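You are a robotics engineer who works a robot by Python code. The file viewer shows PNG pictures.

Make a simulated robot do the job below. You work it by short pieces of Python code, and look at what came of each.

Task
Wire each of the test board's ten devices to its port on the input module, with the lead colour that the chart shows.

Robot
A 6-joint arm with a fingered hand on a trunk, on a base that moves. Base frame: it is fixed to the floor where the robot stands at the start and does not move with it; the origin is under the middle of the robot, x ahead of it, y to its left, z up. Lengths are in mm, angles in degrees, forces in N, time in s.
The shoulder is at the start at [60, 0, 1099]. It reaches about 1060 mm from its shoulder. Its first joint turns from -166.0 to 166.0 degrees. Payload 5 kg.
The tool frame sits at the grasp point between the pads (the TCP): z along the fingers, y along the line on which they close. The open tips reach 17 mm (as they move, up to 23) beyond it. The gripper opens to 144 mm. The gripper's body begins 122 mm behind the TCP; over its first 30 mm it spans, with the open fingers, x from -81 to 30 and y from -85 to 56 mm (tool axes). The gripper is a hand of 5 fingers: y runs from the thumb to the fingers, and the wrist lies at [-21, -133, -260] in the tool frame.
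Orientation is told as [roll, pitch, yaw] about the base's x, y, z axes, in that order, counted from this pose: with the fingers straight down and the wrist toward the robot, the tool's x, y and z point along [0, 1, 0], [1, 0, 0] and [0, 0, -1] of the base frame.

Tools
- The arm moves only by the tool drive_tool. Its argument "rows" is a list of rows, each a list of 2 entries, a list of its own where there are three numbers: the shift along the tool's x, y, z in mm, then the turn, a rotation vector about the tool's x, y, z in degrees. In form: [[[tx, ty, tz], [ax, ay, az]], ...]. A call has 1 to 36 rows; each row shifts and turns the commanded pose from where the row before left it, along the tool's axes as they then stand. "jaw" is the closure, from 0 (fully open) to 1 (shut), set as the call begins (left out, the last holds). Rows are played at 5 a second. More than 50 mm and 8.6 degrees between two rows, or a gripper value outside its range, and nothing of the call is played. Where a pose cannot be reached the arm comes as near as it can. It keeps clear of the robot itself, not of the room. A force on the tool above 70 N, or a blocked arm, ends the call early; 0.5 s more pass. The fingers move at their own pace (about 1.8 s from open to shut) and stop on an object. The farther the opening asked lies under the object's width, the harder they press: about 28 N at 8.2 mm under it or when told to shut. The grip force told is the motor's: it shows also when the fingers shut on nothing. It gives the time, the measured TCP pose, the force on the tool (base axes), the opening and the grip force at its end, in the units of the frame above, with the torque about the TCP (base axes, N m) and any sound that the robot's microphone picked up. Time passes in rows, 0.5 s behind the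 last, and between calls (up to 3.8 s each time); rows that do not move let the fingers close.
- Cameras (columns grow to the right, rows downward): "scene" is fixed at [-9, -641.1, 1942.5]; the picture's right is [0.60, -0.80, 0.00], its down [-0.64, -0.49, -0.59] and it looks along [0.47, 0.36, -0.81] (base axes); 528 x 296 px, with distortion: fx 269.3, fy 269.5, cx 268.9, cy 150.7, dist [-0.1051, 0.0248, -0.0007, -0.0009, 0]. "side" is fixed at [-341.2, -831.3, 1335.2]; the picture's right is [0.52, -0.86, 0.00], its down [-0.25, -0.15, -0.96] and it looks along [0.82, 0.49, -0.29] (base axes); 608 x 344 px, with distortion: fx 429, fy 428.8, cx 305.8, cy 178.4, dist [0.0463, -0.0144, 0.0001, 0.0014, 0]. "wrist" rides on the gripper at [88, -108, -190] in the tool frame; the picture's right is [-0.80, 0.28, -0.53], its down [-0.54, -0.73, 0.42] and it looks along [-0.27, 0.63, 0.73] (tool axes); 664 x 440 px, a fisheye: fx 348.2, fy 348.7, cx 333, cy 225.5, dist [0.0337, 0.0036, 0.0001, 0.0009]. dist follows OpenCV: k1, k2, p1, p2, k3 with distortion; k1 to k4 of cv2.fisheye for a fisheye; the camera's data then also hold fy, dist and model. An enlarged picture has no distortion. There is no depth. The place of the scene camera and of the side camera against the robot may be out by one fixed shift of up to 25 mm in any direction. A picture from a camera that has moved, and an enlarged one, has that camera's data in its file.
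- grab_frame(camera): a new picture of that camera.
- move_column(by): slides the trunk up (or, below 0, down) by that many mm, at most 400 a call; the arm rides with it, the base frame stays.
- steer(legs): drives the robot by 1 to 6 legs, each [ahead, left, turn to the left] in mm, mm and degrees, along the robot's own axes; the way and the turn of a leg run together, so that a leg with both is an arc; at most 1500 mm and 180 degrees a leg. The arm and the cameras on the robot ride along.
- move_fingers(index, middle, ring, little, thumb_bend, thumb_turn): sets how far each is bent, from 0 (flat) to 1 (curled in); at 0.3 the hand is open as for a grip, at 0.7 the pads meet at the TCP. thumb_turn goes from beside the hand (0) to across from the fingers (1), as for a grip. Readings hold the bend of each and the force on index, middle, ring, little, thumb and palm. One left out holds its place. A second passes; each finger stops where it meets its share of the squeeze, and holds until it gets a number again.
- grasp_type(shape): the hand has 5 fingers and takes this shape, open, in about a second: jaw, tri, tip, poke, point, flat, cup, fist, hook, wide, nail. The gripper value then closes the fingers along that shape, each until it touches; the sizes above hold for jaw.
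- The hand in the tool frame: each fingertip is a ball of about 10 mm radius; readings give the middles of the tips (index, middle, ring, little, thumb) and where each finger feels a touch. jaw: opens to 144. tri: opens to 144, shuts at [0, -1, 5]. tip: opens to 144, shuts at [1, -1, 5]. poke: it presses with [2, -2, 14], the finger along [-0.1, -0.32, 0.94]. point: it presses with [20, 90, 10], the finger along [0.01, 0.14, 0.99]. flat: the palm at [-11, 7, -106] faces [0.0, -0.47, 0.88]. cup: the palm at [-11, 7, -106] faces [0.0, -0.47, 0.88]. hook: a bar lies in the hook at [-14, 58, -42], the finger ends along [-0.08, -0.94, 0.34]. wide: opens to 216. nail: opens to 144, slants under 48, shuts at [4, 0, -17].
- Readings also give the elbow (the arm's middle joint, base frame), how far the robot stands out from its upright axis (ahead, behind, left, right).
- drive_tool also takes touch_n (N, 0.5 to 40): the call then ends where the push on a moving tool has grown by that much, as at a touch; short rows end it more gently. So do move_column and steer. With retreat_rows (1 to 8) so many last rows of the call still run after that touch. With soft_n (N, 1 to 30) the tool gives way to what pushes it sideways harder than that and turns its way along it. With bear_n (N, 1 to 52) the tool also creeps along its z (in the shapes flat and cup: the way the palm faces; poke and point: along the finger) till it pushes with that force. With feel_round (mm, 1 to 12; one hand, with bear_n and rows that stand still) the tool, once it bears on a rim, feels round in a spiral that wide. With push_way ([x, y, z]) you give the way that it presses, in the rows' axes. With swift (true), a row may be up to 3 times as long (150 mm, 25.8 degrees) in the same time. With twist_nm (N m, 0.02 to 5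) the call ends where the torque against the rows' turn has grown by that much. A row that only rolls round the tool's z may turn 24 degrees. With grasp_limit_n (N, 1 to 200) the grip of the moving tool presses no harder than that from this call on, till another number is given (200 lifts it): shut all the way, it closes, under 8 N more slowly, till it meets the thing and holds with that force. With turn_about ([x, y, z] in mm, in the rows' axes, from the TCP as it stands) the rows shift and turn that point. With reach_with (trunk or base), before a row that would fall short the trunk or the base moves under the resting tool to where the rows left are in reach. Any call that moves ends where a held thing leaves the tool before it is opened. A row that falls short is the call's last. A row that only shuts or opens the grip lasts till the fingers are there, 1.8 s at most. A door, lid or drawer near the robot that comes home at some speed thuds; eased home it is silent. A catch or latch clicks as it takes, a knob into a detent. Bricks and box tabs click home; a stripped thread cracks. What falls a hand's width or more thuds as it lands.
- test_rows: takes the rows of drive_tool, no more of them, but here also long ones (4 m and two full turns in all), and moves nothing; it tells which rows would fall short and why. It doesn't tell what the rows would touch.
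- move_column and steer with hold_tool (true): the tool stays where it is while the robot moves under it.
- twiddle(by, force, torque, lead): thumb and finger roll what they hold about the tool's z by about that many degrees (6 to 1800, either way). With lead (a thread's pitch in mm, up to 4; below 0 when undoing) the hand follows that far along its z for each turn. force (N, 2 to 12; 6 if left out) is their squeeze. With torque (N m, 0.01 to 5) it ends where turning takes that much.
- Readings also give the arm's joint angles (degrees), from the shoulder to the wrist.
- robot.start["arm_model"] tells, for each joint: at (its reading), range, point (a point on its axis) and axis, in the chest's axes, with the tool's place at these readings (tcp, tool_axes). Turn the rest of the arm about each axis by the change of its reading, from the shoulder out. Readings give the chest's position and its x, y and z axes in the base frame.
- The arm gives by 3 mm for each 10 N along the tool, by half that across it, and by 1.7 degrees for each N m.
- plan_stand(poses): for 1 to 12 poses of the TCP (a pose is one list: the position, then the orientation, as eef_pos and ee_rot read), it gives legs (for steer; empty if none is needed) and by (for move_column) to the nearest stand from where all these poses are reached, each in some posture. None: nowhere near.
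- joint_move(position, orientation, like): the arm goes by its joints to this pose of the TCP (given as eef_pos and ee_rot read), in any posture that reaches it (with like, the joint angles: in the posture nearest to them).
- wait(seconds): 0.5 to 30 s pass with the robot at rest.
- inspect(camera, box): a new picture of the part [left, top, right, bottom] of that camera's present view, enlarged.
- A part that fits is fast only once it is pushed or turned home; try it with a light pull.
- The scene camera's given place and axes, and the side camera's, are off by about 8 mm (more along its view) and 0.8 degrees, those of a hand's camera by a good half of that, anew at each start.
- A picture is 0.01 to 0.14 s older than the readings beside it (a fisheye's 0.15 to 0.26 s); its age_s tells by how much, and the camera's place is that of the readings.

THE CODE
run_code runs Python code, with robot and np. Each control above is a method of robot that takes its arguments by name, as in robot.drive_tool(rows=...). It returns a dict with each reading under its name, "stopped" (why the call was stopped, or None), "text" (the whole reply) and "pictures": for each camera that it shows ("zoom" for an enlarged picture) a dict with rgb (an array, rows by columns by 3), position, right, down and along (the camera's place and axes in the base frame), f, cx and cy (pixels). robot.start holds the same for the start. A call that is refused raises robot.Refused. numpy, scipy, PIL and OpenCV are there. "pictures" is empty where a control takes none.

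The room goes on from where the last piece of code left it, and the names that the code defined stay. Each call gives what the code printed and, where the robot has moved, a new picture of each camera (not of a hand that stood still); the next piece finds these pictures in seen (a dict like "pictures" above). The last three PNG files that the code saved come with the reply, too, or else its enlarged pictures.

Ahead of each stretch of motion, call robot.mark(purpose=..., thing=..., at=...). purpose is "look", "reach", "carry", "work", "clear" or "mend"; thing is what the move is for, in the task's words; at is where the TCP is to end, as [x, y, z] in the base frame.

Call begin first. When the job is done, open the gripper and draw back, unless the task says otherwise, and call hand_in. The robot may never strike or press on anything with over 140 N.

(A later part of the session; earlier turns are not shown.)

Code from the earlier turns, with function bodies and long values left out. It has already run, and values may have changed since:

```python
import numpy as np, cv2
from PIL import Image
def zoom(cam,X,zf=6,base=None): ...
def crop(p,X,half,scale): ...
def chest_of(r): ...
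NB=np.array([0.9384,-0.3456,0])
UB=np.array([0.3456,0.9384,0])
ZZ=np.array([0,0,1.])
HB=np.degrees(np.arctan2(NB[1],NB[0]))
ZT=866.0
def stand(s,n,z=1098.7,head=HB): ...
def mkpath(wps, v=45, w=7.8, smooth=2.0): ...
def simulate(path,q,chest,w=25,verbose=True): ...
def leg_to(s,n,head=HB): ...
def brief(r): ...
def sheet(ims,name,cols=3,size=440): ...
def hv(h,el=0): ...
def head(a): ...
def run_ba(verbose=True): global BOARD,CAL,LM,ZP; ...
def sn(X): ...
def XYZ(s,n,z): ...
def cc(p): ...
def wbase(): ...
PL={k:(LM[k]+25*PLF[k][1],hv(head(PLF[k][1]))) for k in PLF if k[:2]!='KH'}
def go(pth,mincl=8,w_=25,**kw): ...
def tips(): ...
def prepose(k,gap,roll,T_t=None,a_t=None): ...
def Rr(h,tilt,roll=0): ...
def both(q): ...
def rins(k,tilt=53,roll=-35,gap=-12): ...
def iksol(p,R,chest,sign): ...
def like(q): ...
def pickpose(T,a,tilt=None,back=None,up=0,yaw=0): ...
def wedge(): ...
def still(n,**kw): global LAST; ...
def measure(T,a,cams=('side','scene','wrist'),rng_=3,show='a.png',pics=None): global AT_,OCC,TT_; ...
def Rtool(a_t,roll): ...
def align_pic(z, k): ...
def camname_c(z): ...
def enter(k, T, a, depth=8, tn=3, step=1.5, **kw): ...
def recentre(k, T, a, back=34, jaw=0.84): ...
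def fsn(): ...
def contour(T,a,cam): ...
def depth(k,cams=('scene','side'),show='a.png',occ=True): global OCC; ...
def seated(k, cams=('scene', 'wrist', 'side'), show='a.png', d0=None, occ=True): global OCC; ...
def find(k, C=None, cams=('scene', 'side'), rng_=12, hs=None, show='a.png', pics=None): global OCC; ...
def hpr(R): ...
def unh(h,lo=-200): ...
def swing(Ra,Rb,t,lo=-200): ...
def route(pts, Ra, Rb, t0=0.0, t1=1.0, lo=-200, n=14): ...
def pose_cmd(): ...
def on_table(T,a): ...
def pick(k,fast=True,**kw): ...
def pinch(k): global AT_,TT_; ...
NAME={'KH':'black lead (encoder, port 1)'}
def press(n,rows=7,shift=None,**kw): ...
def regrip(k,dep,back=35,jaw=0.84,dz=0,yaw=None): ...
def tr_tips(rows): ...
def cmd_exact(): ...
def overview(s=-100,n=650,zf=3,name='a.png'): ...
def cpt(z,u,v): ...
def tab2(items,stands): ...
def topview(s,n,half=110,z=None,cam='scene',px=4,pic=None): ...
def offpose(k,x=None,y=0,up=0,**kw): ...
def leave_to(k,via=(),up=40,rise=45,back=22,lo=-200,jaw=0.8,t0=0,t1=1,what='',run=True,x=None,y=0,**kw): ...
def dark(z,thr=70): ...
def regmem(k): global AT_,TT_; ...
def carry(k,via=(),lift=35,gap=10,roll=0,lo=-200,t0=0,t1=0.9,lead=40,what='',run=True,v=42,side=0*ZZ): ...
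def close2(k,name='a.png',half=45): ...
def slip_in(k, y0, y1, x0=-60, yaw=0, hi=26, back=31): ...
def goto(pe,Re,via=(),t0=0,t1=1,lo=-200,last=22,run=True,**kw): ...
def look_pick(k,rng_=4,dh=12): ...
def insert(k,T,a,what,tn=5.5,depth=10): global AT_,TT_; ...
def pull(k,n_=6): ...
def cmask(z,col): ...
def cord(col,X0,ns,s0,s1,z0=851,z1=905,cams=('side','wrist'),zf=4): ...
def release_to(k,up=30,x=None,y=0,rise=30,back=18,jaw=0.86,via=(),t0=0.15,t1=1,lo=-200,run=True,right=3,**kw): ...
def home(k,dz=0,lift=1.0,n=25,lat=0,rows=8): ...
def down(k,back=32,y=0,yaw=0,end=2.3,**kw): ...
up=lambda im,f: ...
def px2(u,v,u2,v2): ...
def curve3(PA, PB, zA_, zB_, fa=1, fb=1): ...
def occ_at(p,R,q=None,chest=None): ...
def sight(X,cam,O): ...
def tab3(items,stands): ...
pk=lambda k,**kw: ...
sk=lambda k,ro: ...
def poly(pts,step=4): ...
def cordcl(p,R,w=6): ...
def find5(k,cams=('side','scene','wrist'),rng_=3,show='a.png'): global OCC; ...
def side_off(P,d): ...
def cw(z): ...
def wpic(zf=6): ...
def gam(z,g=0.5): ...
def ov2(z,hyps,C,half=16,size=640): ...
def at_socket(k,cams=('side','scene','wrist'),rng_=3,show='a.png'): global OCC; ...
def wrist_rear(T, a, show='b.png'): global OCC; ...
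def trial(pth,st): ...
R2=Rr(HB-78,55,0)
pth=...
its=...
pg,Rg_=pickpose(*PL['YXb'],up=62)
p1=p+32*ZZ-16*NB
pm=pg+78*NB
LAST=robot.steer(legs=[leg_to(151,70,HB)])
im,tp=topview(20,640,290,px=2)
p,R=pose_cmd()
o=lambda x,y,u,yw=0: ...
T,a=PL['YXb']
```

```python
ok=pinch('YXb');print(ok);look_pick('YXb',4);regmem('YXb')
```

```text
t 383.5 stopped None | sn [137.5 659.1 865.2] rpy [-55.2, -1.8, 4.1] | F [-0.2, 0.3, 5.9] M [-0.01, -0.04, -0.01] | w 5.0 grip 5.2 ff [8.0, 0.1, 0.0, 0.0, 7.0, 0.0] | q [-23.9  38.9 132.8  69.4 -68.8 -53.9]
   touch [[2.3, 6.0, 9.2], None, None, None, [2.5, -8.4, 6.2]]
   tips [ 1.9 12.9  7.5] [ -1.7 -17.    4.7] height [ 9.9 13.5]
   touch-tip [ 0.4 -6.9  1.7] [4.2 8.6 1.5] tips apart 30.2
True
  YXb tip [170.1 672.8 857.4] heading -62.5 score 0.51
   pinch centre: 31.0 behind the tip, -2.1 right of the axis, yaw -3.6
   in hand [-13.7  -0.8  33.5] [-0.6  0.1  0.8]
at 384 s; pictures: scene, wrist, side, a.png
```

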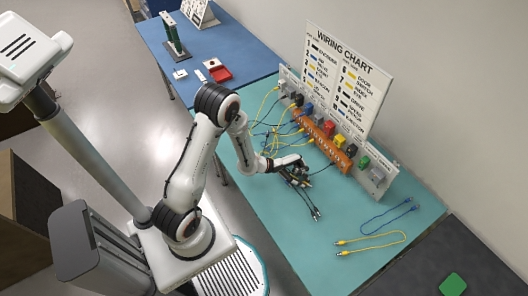

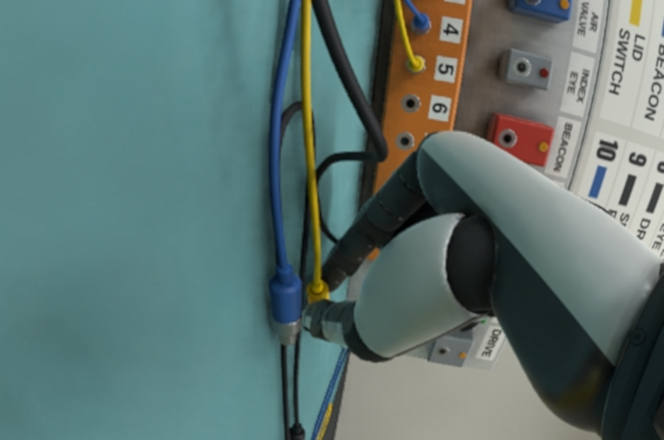

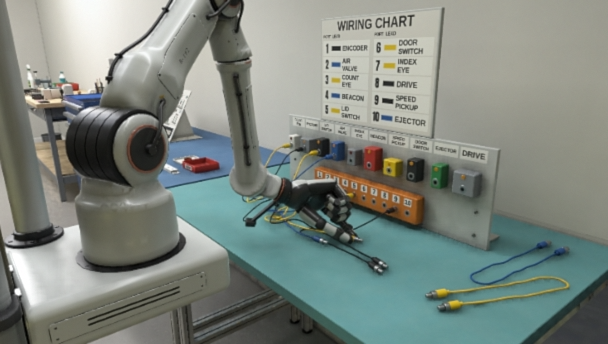

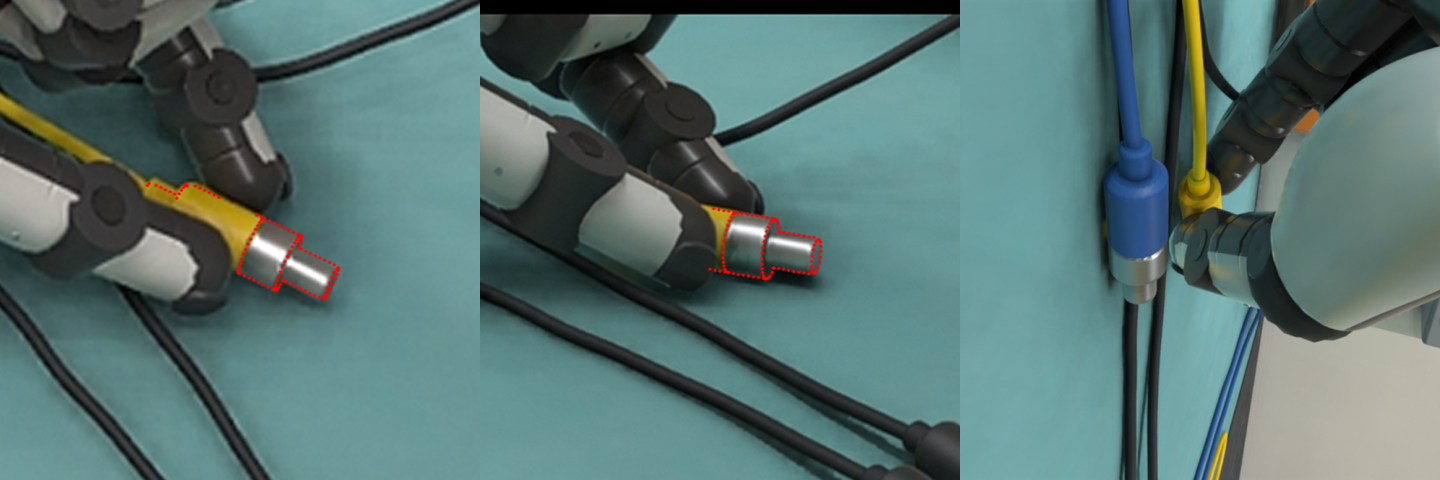

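```python
robot.mark(purpose='carry',thing=NAME['YX']+' plug, out of the knot and to port 7',at=prepose('P7',-12,0)[0].round().tolist())
p,R=pose_cmd();R2=Rr(HB-80,55,1.5)
go(mkpath([(p,R),(p+9*ZZ-3*UB,R,6),(XYZ(180,668,882),R,14),(XYZ(340,680,900),R2,22)],30,6,2),w_=12,grasp_limit_n=14);wedge();print(fsn())
overview(-50,630,4)
```

```text
rows 14 ik True q end [  2.3  34.1 130.4  56.8 -60.2 -60.9] limit margin 12 (J3) min|J5| 60 max step 3 clear 23 table #25
t 387.0 stopped None | sn [339.7 681.7 900.8] rpy [-54.6, -1.3, -9.4] | F [-0.2, 0.3, 0.1] M [0.0, 0.01, -0.02] | w 3.2 grip 13.7 ff [13.7, 0.0, 0.0, 0.1, 13.1, 0.0] | q [  2.5  33.6 130.5  56.1 -59.4 -61.2]
   err [-0.3  1.7  0.8] 0.59
   touch [[2.9, 6.0, 6.8], None, None, None, [2.0, -8.9, 6.7]]
   touch-tip [ 1.3 -5.8 -1.1] [3.2 6.6 2.5] tips apart 27.7
[-0.2 -0.3  0.1]
at 387 s; pictures: scene, wrist, side, a.png
```

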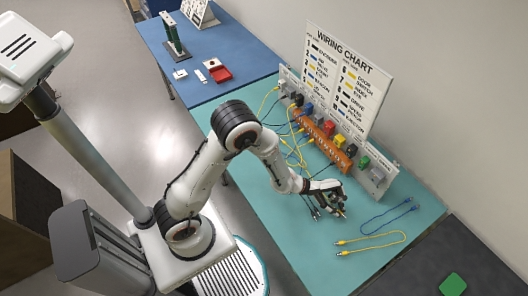

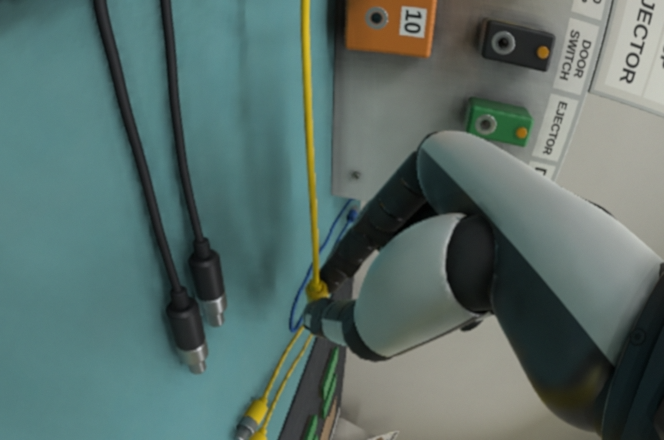

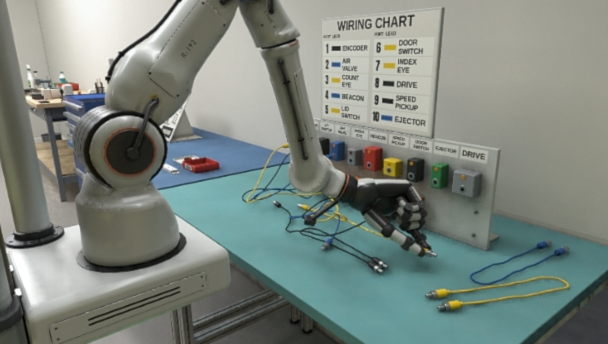

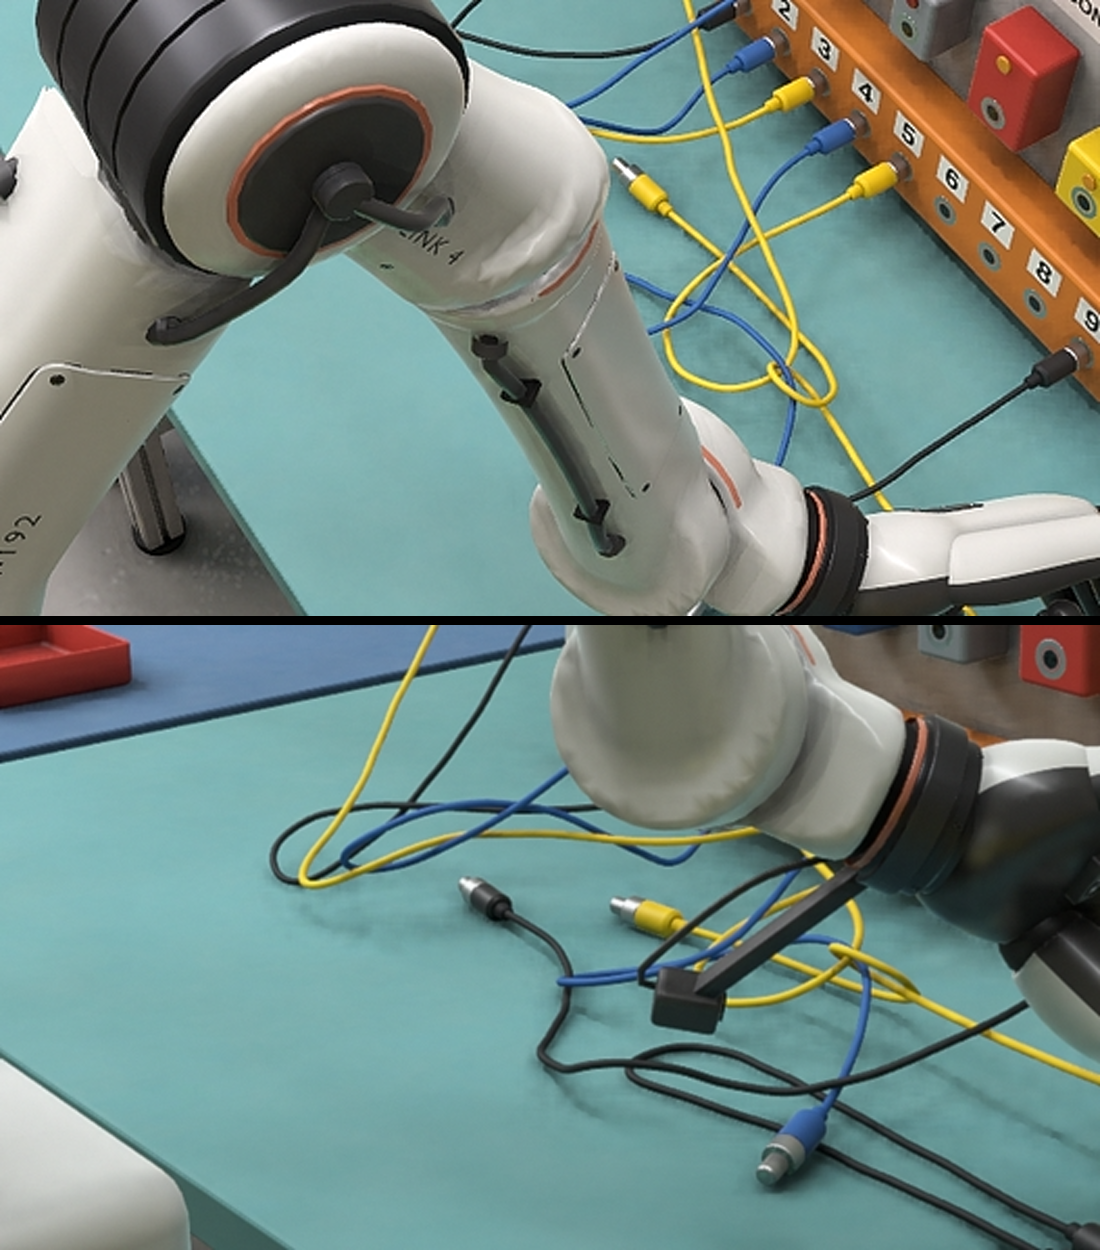

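```python
Xc=XYZ(20,690,875)
ims=[]
for c in ('scene','side'):
    zz=cc(zoom(c,Xc,6));s=zz['f']/((Xc-zz['position'])@zz['along']);ims.append(np.ascontiguousarray(crop(zz,Xc,85*s,760/(170*s))['rgb'])[:750,:750])
Image.fromarray(np.hstack(ims)).save('a.png')
```

```text
at 389 s; pictures: a.png
```

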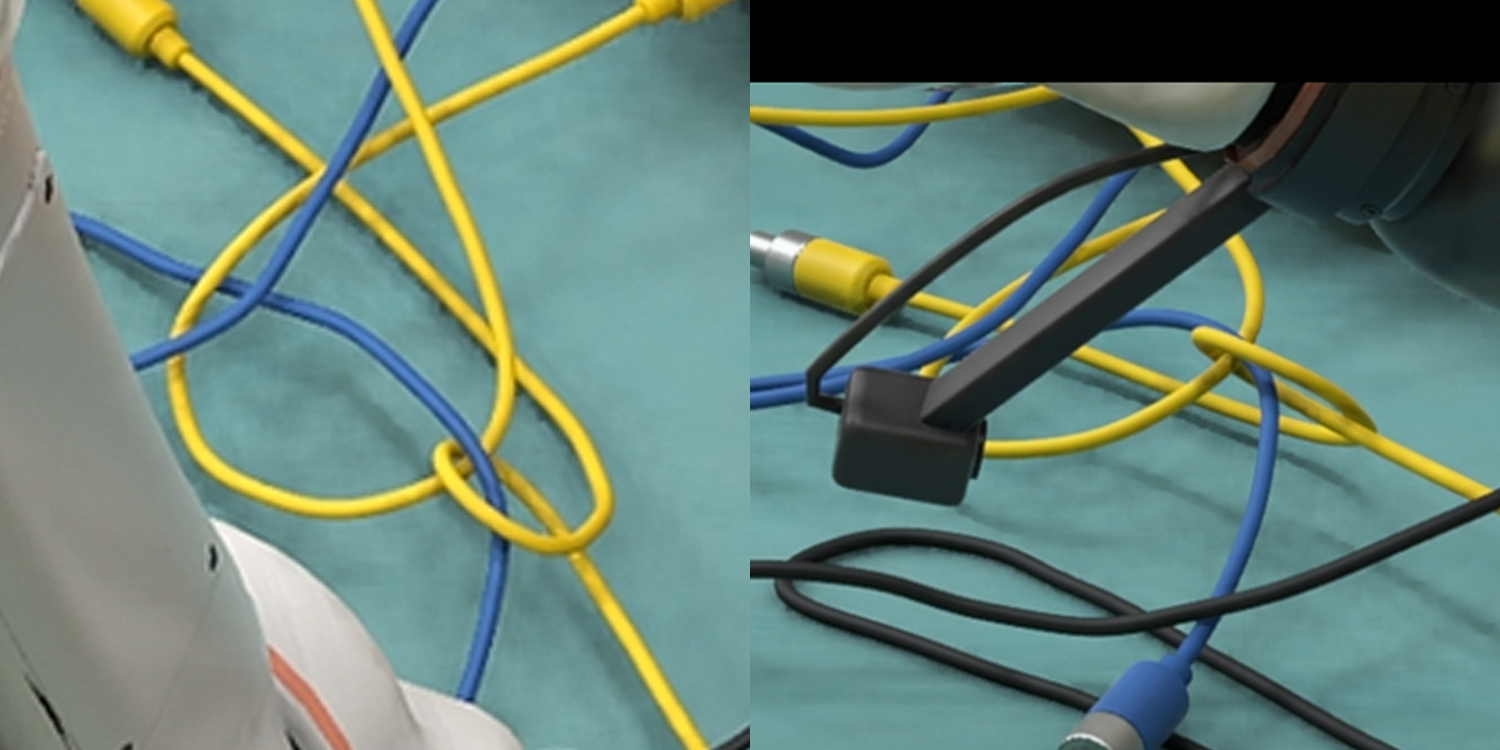

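```python
p,R=pose_cmd();R2=Rr(HB-85,55,1.5)
go(mkpath([(p,R),(XYZ(540,690,920),R2,22)],30,6,2),w_=12,touch_n=4);wedge();print(fsn())
overview(20,660,4)
```

```text
rows 12 ik True q end [ 26.4  36.4 118.7  34.1 -46.7 -63.8] limit margin 17 (J3) min|J5| 47 max step 3 clear 65 table #25
t 398.0 stopped None | sn [541.  688.6 920.1] rpy [-55.3, -1.4, -15.0] | F [0.0, 0.7, -0.4] M [-0.01, 0.0, 0.0] | w 3.0 grip 6.4 ff [6.4, 0.0, 0.0, 0.0, 6.4, 0.1] | q [ 26.4  36.3 119.   34.6 -47.2 -64. ]
   err [ 1.  -1.4  0.1] 0.4
   touch [[3.1, 5.1, 8.2], None, None, None, [3.2, -8.0, 6.2]]
   touch-tip [ 1.5 -6.7  0.3] [3.7 7.7 2. ] tips apart 27.8
[-0.7 -0.2 -0.4]
at 398 s; pictures: scene, wrist, side, a.png
```

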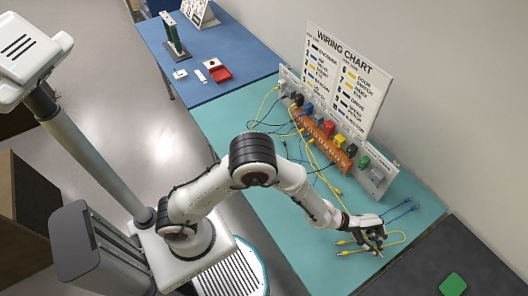

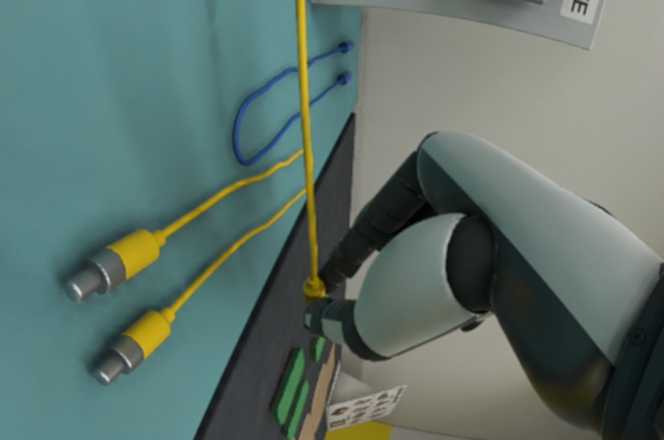

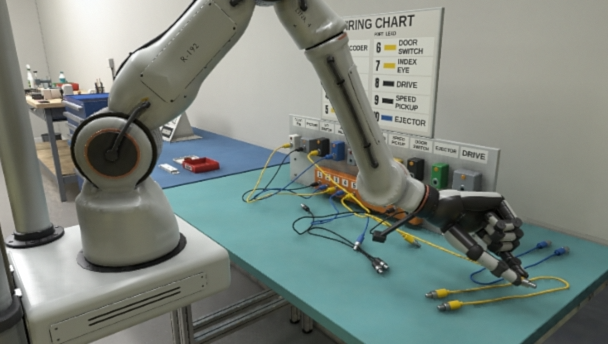

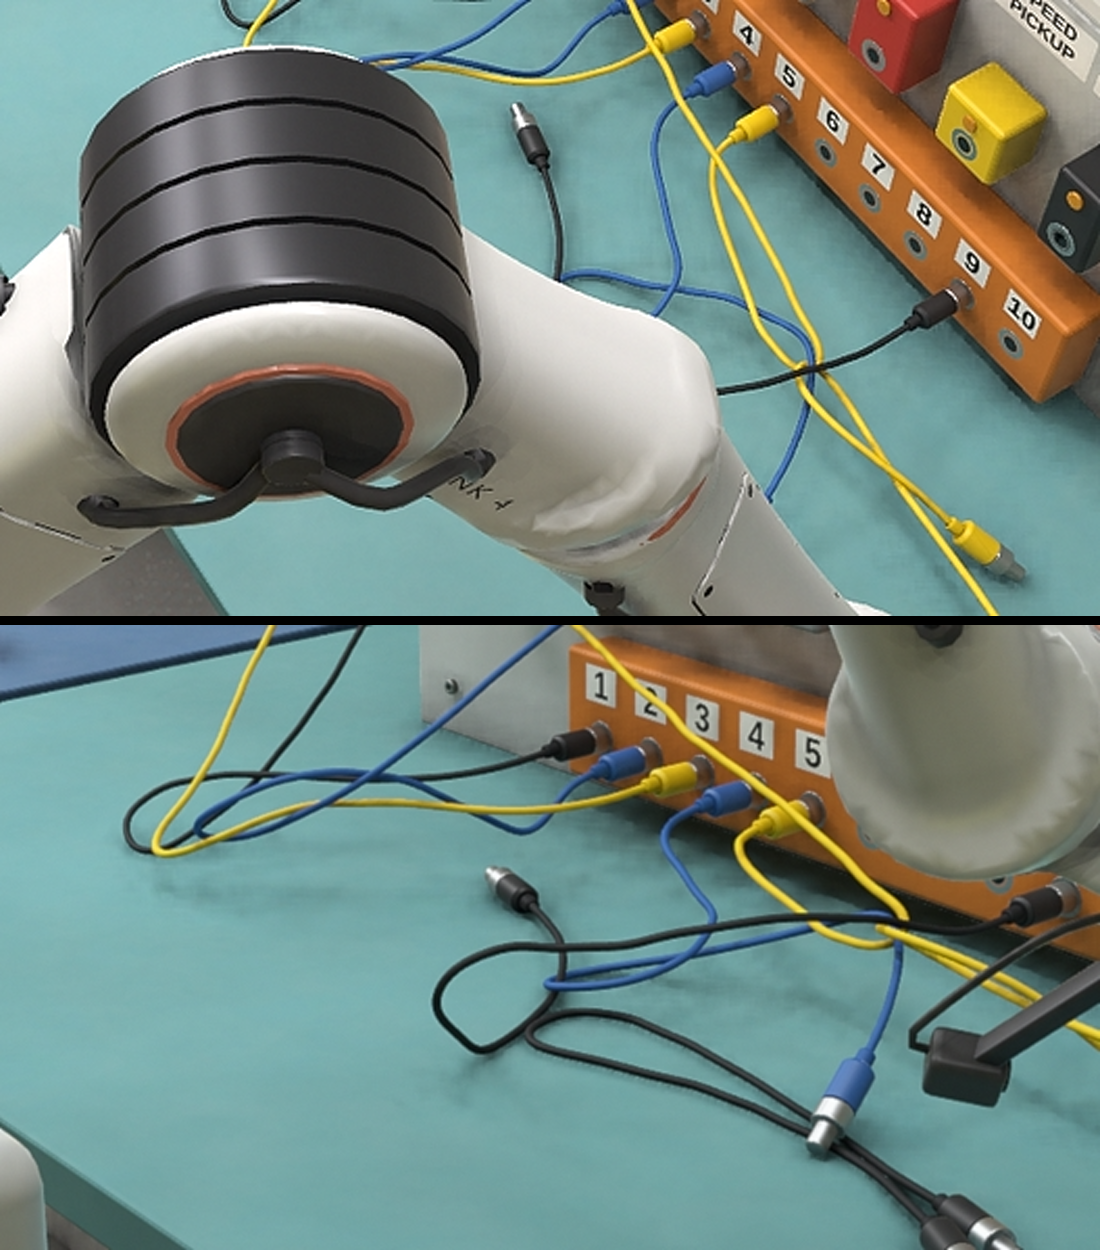

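```python
p,R=pose_cmd();R2=Rr(HB-92,55,1.5)
go(mkpath([(p,R),(XYZ(730,665,935),R2,22)],30,6,2),w_=12,touch_n=4);wedge();print(fsn(),LAST.get('heard'))
overview(90,680,3.5)
```

```text
rows 11 ik True q end [ 42.8  43.7  99.9  20.  -32.3 -65.4] limit margin 28 (J3) min|J5| 32 max step 2 clear 82 table #25
t 404.0 stopped stopped in row 7: the force on the tool changed by as much as was asked; the commanded pose now lies on the row's line, as far along as the tool got | sn [645.2 674.4 927.6] rpy [-54.9, -1.3, -18.8] | F [1.8, 2.6, -0.4] M [0.02, -0.01, -0.01] | w 3.9 grip 13.8 ff [13.1, 0.1, 0.0, 0.0, 12.5, 0.1] | q [ 36.5  39.5 109.8  25.4 -38.8 -64.6]
   err [-84.8   9.4  -7.4] 2.98
   touch [[3.7, 5.7, 7.4], None, None, None, [3.2, -9.0, 6.9]]
   touch-tip [ 2.4 -6.   1.8] [4.4 6.2 3.3] tips apart 27.1
[-3.1  0.8 -0.4] None
at 404 s; pictures: scene, wrist, side, a.png
```

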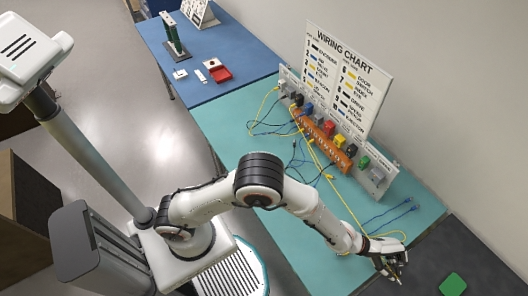

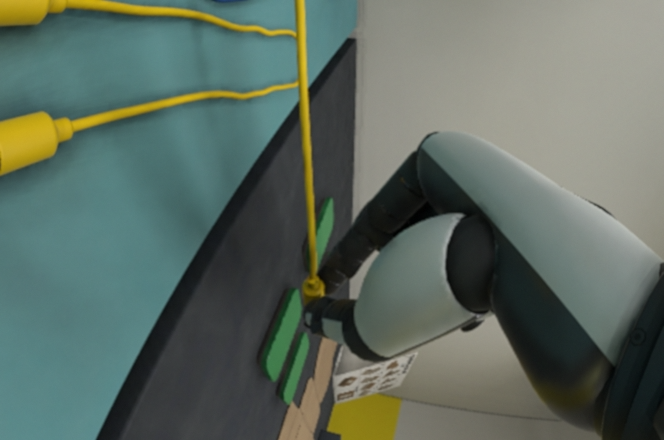

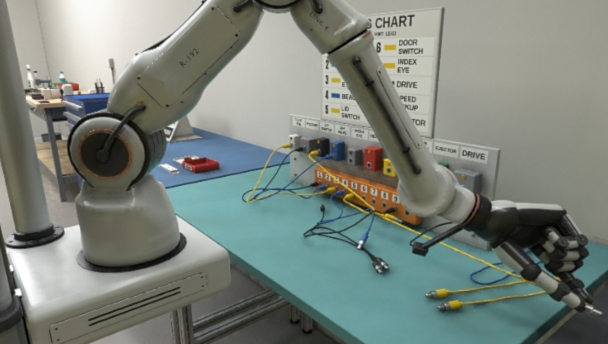

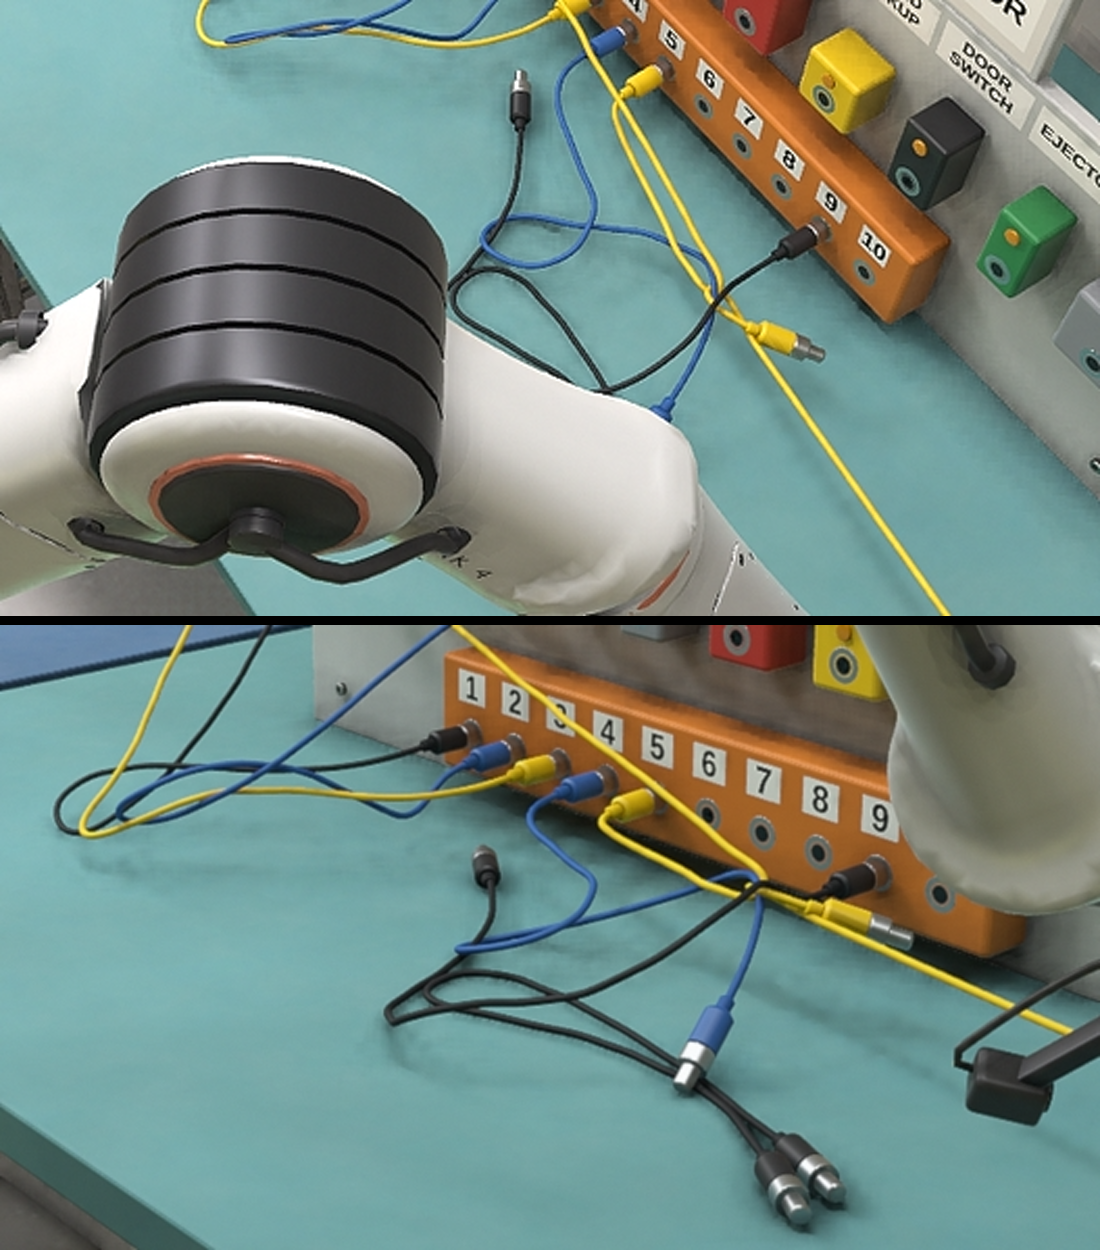

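```python
def big(Xc,half=60,name='a.png',cams=('scene','side')):
    ims=[];out=[]
    for c in cams:
        zz=cc(zoom(c,Xc,6));s=zz['f']/((Xc-zz['position'])@zz['along']);cr=crop(zz,Xc,half*s,760/(2*half*s));out.append(cr);ims.append(np.ascontiguousarray(cr['rgb'])[:750,:750])
    Image.fromarray(np.hstack(ims)).save(name);return out
cr=big(XYZ(145,725,905),55)
```

```text
at 406 s; pictures: a.png
```

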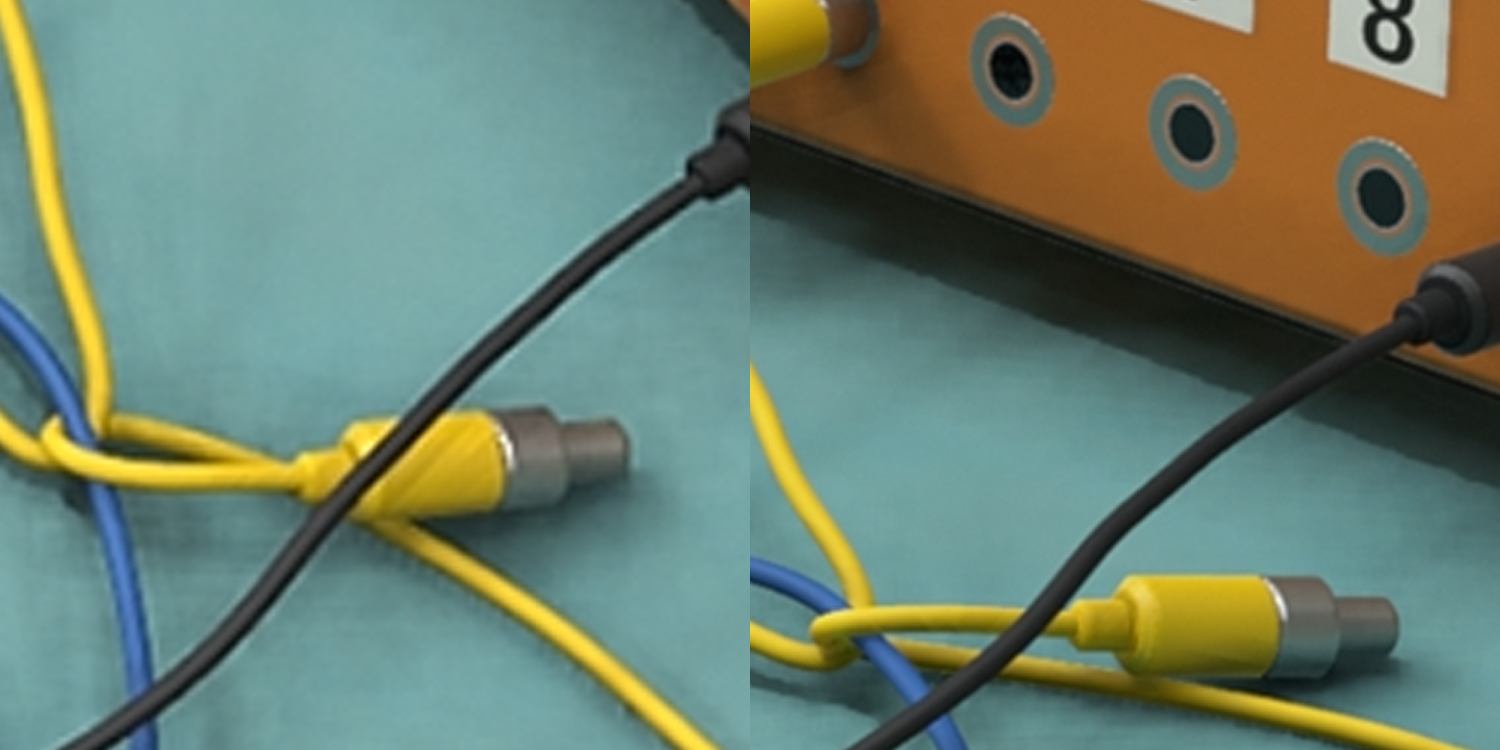

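```python
LAST=robot.wait(seconds=0.5);brief(LAST);print(LAST.get('touch'),LAST['text'][:300])
w=wbase()
z=zoom('scene',XYZ(280,680,ZT),2.3);z2=zoom('side',XYZ(250,660,ZT),1.8)
sheet([z['rgb'],z2['rgb']],'a.png',1,1150);Image.fromarray(w['rgb']).save('b.png')
```

```text
t 408.7 stopped None | sn [648.5 674.2 927. ] rpy [-54.9, -1.3, -18.6] | F [0.0, 0.4, 0.0] M [0.01, -0.02, -0.02] | w 0.2 grip 13.6 ff [0.0, 0.1, 0.0, 0.0, 0.0, 0.0] | q [ 36.5  39.6 109.7  25.3 -38.9 -64.6]
None time_s: 408.7
eef_pos: [400.3, -879.5, 927.0]
ee_rot: [-54.9, -1.3, -18.6]
force: [0.0, 0.4, 0.0]
mean force: [0.02, -0.13, -0.08]
moment: [0.01, -0.02, -0.02]
width: 0.2
grip_force: 13.6
shape: tip
bend: [0.68, 0.93, 0.95, 0.96, 0.7, 1.0]
finger forces: [0.0, 0.1, 0.0, 0.0, 0.0, 0.0]
fingertips: [[
at 409 s; pictures: scene, wrist, side, a.png, b.png
```

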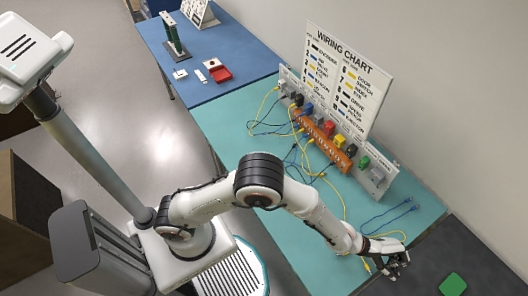

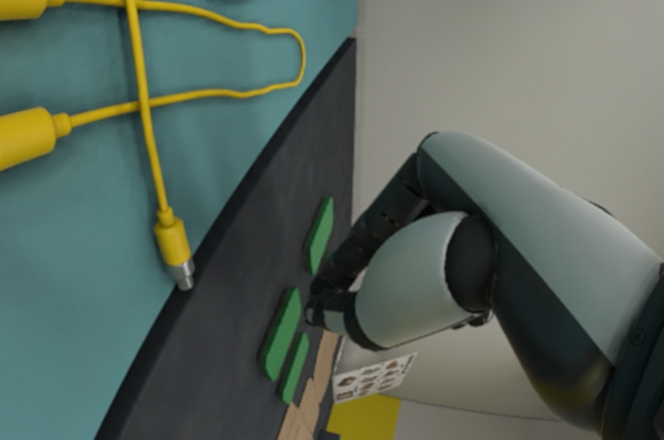

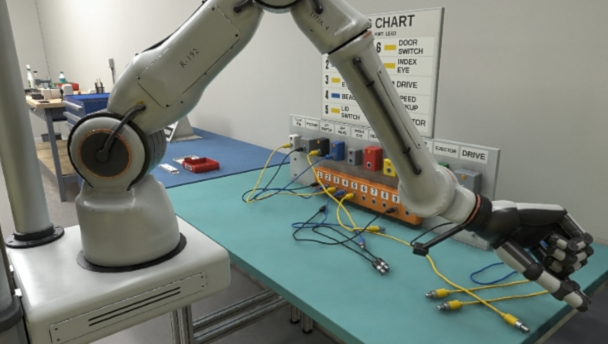

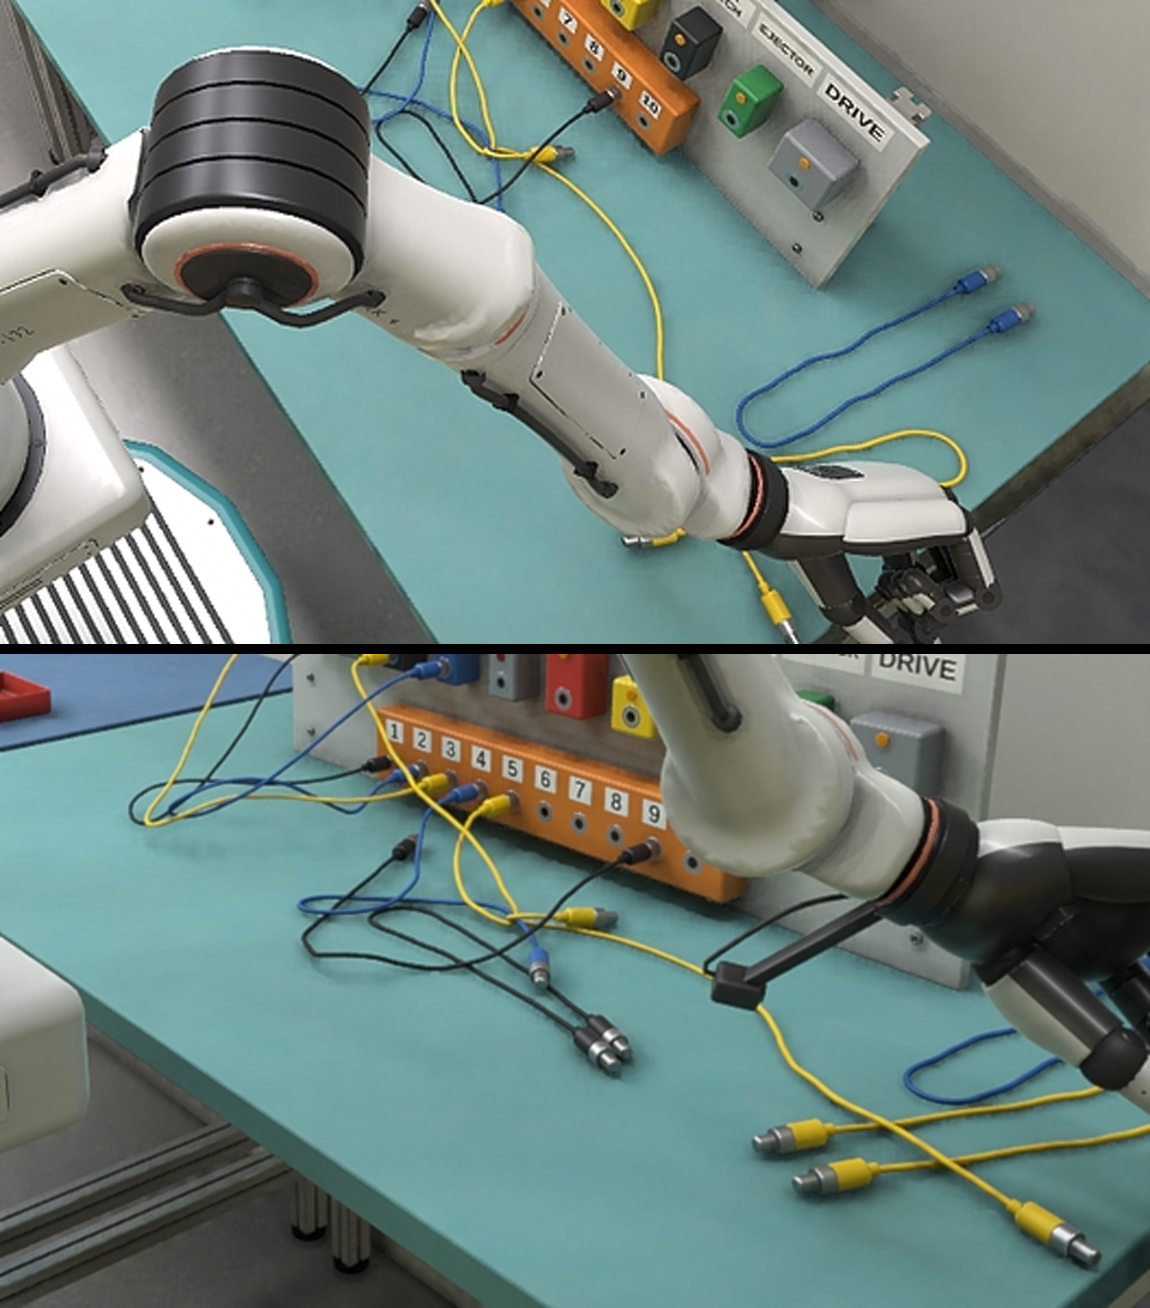

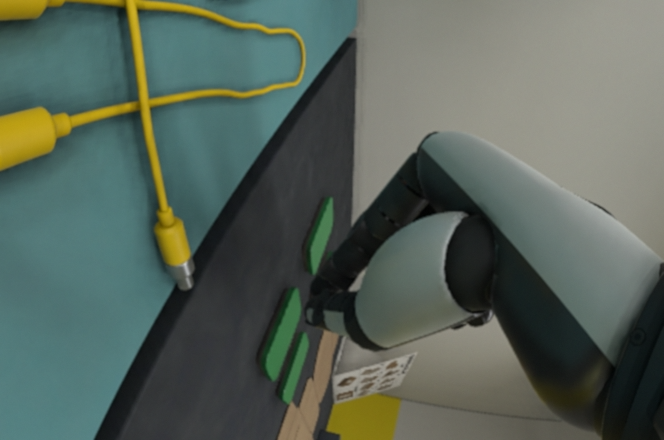

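```python
MISHAPS=['black plug slipped in first mm of a lift','yellow plug (YXb) slipped from pinch under 3 N pull while untangling, fell ~7 cm onto table']
z=cc(zoom('side',XYZ(50,670,870),4.6));z2=cc(zoom('scene',XYZ(30,690,870),6))
Image.fromarray(np.vstack([cv2.resize(z['rgb'],(1400,796),interpolation=cv2.INTER_CUBIC),cv2.resize(z2['rgb'],(1400,785),interpolation=cv2.INTER_CUBIC)])).save('a.png');print(z['rgb'].shape,z2['rgb'].shape)
```

```text
(346, 608, 3) (296, 528, 3)
at 411 s; pictures: a.png
```

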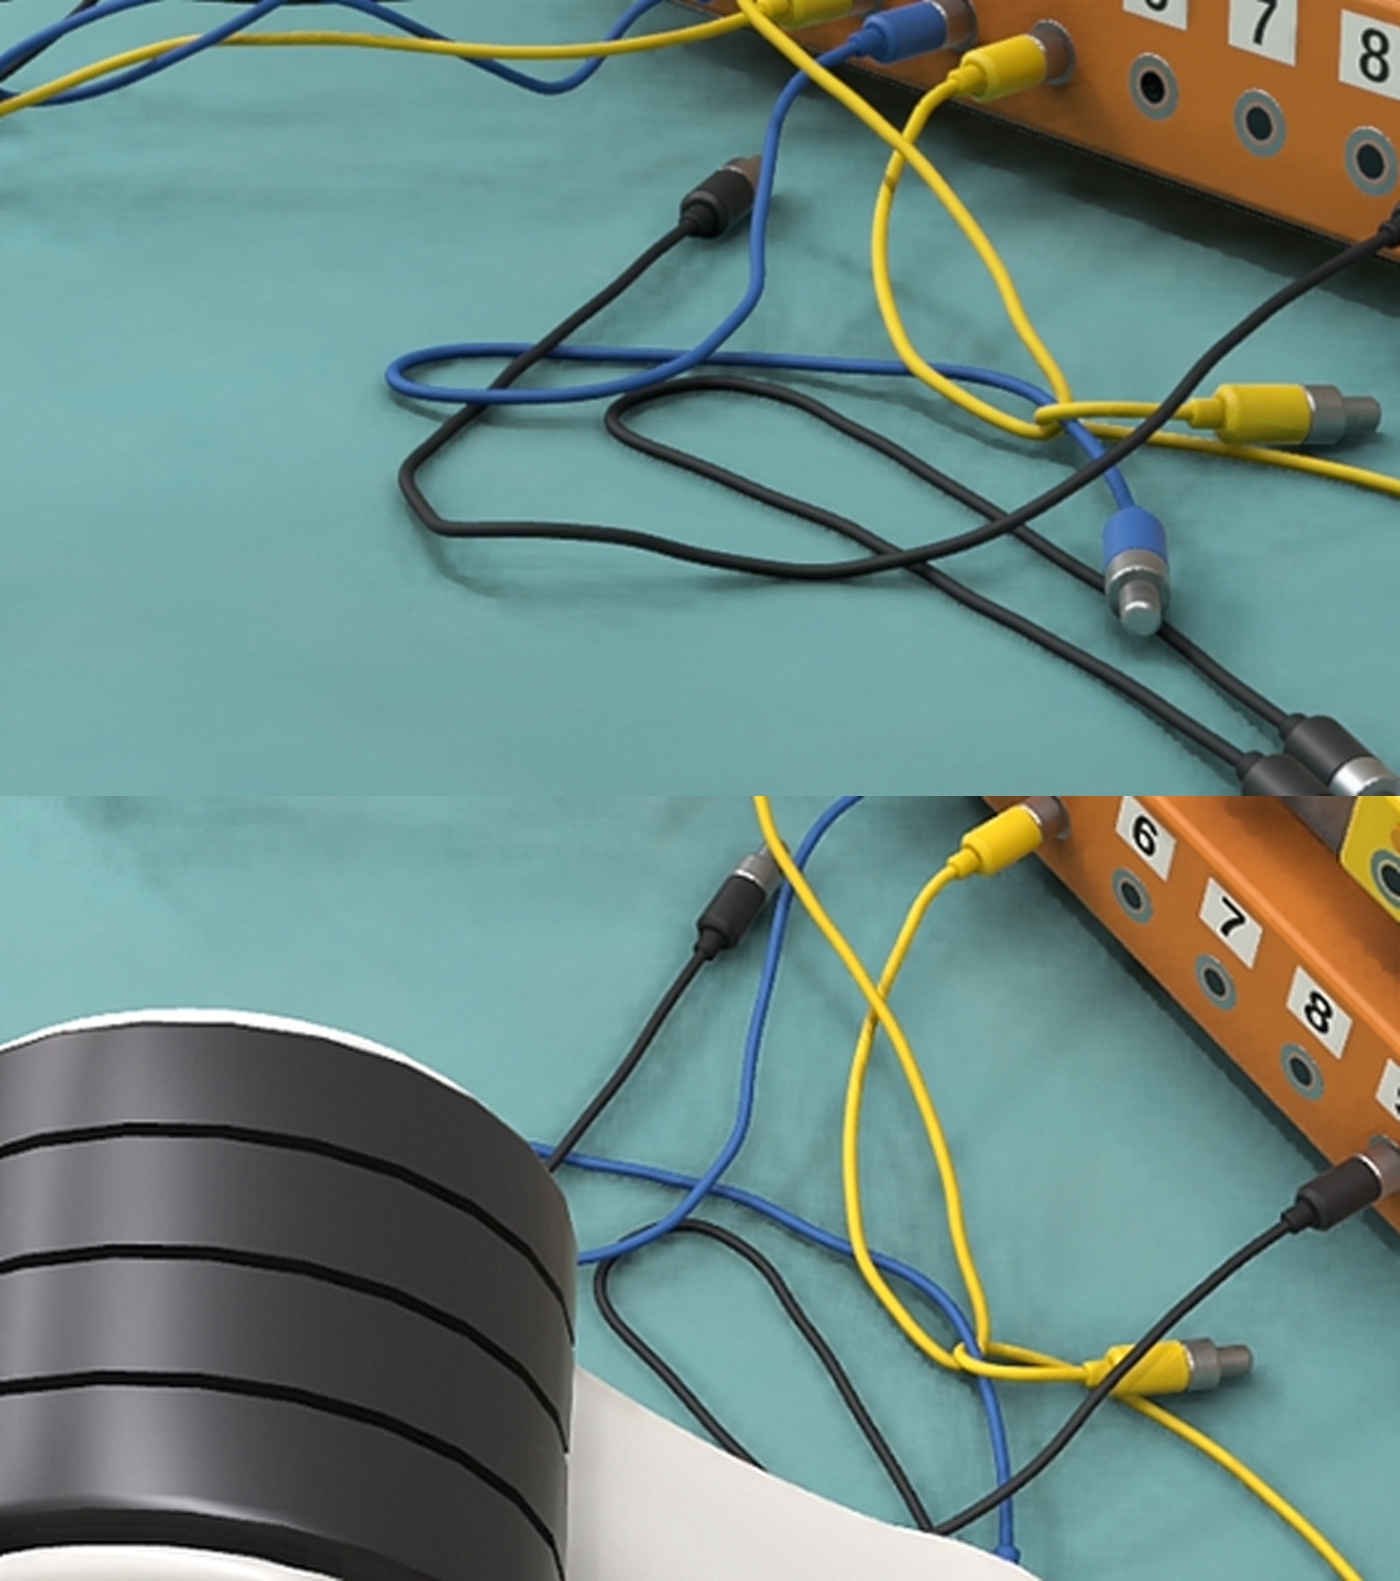

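```python
import inspect as _i, types
import dis
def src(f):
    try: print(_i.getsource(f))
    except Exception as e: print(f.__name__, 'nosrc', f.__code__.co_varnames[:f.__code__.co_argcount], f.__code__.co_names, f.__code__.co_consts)
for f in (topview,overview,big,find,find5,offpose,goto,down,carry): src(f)
```

```text
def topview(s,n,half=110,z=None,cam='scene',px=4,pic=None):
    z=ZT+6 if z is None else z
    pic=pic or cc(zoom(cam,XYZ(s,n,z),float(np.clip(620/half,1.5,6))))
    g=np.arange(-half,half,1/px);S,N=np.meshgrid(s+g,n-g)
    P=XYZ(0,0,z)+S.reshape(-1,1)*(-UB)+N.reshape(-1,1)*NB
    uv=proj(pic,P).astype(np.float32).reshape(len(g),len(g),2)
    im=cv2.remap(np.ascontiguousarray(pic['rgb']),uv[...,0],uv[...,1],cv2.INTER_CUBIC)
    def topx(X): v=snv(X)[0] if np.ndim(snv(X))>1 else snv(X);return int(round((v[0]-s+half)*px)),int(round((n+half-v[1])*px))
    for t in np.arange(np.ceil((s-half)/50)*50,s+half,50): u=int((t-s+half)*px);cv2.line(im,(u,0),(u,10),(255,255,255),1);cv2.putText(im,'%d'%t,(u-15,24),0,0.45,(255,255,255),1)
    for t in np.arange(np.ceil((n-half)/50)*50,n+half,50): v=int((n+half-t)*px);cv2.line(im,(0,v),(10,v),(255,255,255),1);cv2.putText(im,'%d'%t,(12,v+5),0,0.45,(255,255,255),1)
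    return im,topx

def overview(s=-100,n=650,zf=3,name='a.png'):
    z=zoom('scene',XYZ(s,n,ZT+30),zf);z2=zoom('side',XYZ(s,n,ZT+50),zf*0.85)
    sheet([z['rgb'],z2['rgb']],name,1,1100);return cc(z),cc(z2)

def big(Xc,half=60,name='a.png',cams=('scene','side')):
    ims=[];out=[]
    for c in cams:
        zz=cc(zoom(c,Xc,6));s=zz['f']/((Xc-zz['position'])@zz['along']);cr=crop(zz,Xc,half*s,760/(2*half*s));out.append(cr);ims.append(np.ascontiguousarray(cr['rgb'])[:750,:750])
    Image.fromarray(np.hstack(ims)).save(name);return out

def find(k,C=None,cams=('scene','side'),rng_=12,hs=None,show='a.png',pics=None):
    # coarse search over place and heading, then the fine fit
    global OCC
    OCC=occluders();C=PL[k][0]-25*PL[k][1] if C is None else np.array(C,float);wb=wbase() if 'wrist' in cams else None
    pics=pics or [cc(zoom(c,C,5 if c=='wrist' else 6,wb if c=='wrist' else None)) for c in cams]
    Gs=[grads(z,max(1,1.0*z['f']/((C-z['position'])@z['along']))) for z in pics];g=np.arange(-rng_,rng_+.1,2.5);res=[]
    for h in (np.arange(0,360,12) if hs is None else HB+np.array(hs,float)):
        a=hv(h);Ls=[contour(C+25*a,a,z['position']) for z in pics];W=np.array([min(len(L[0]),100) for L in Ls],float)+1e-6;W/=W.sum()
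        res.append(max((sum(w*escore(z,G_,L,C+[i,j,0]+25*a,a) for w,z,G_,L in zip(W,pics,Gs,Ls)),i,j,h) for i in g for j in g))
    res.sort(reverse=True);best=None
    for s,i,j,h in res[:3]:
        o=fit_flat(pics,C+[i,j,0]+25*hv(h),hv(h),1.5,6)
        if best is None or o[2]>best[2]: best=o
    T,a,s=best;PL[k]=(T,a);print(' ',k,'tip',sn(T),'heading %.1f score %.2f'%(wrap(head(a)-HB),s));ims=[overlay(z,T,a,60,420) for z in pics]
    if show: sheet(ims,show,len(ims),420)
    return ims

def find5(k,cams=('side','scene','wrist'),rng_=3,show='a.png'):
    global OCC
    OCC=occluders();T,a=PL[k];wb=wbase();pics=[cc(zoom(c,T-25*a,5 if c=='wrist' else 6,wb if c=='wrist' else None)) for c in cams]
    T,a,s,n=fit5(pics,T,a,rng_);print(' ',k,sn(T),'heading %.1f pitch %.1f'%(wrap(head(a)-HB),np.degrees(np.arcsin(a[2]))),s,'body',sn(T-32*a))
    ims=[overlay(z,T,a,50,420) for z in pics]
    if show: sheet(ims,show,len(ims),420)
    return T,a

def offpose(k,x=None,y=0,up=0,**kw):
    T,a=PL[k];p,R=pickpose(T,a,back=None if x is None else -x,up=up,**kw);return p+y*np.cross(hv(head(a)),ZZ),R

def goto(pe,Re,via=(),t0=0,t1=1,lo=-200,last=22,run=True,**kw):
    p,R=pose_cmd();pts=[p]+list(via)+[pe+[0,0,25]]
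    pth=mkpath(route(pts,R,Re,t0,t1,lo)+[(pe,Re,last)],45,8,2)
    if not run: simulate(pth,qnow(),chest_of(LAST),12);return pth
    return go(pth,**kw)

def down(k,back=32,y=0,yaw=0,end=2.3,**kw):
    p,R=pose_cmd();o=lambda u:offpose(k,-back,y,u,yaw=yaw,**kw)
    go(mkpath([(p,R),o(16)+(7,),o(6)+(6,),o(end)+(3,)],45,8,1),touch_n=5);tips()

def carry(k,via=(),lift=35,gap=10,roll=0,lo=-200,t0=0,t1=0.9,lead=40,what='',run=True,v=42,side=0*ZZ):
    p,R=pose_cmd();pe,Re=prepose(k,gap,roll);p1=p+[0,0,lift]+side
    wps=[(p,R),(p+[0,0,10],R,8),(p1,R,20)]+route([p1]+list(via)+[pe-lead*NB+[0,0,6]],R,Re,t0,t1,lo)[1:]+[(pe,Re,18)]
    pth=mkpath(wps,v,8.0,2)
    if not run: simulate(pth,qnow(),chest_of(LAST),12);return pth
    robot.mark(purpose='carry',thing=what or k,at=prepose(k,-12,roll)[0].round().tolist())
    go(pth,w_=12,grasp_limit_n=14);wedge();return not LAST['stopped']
at 411 s; pictures: none, as the robot has not moved
```

```python
zA,zB=overview(60,690,3.2,'a.png')
im,_=topview(80,690,200,px=2.6);Image.fromarray(im).save('b.png')
im,_=topview(430,640,220,px=2.4);Image.fromarray(im).save('c.png')
```

```text
at 415 s; pictures: a.png, b.png, c.png
```

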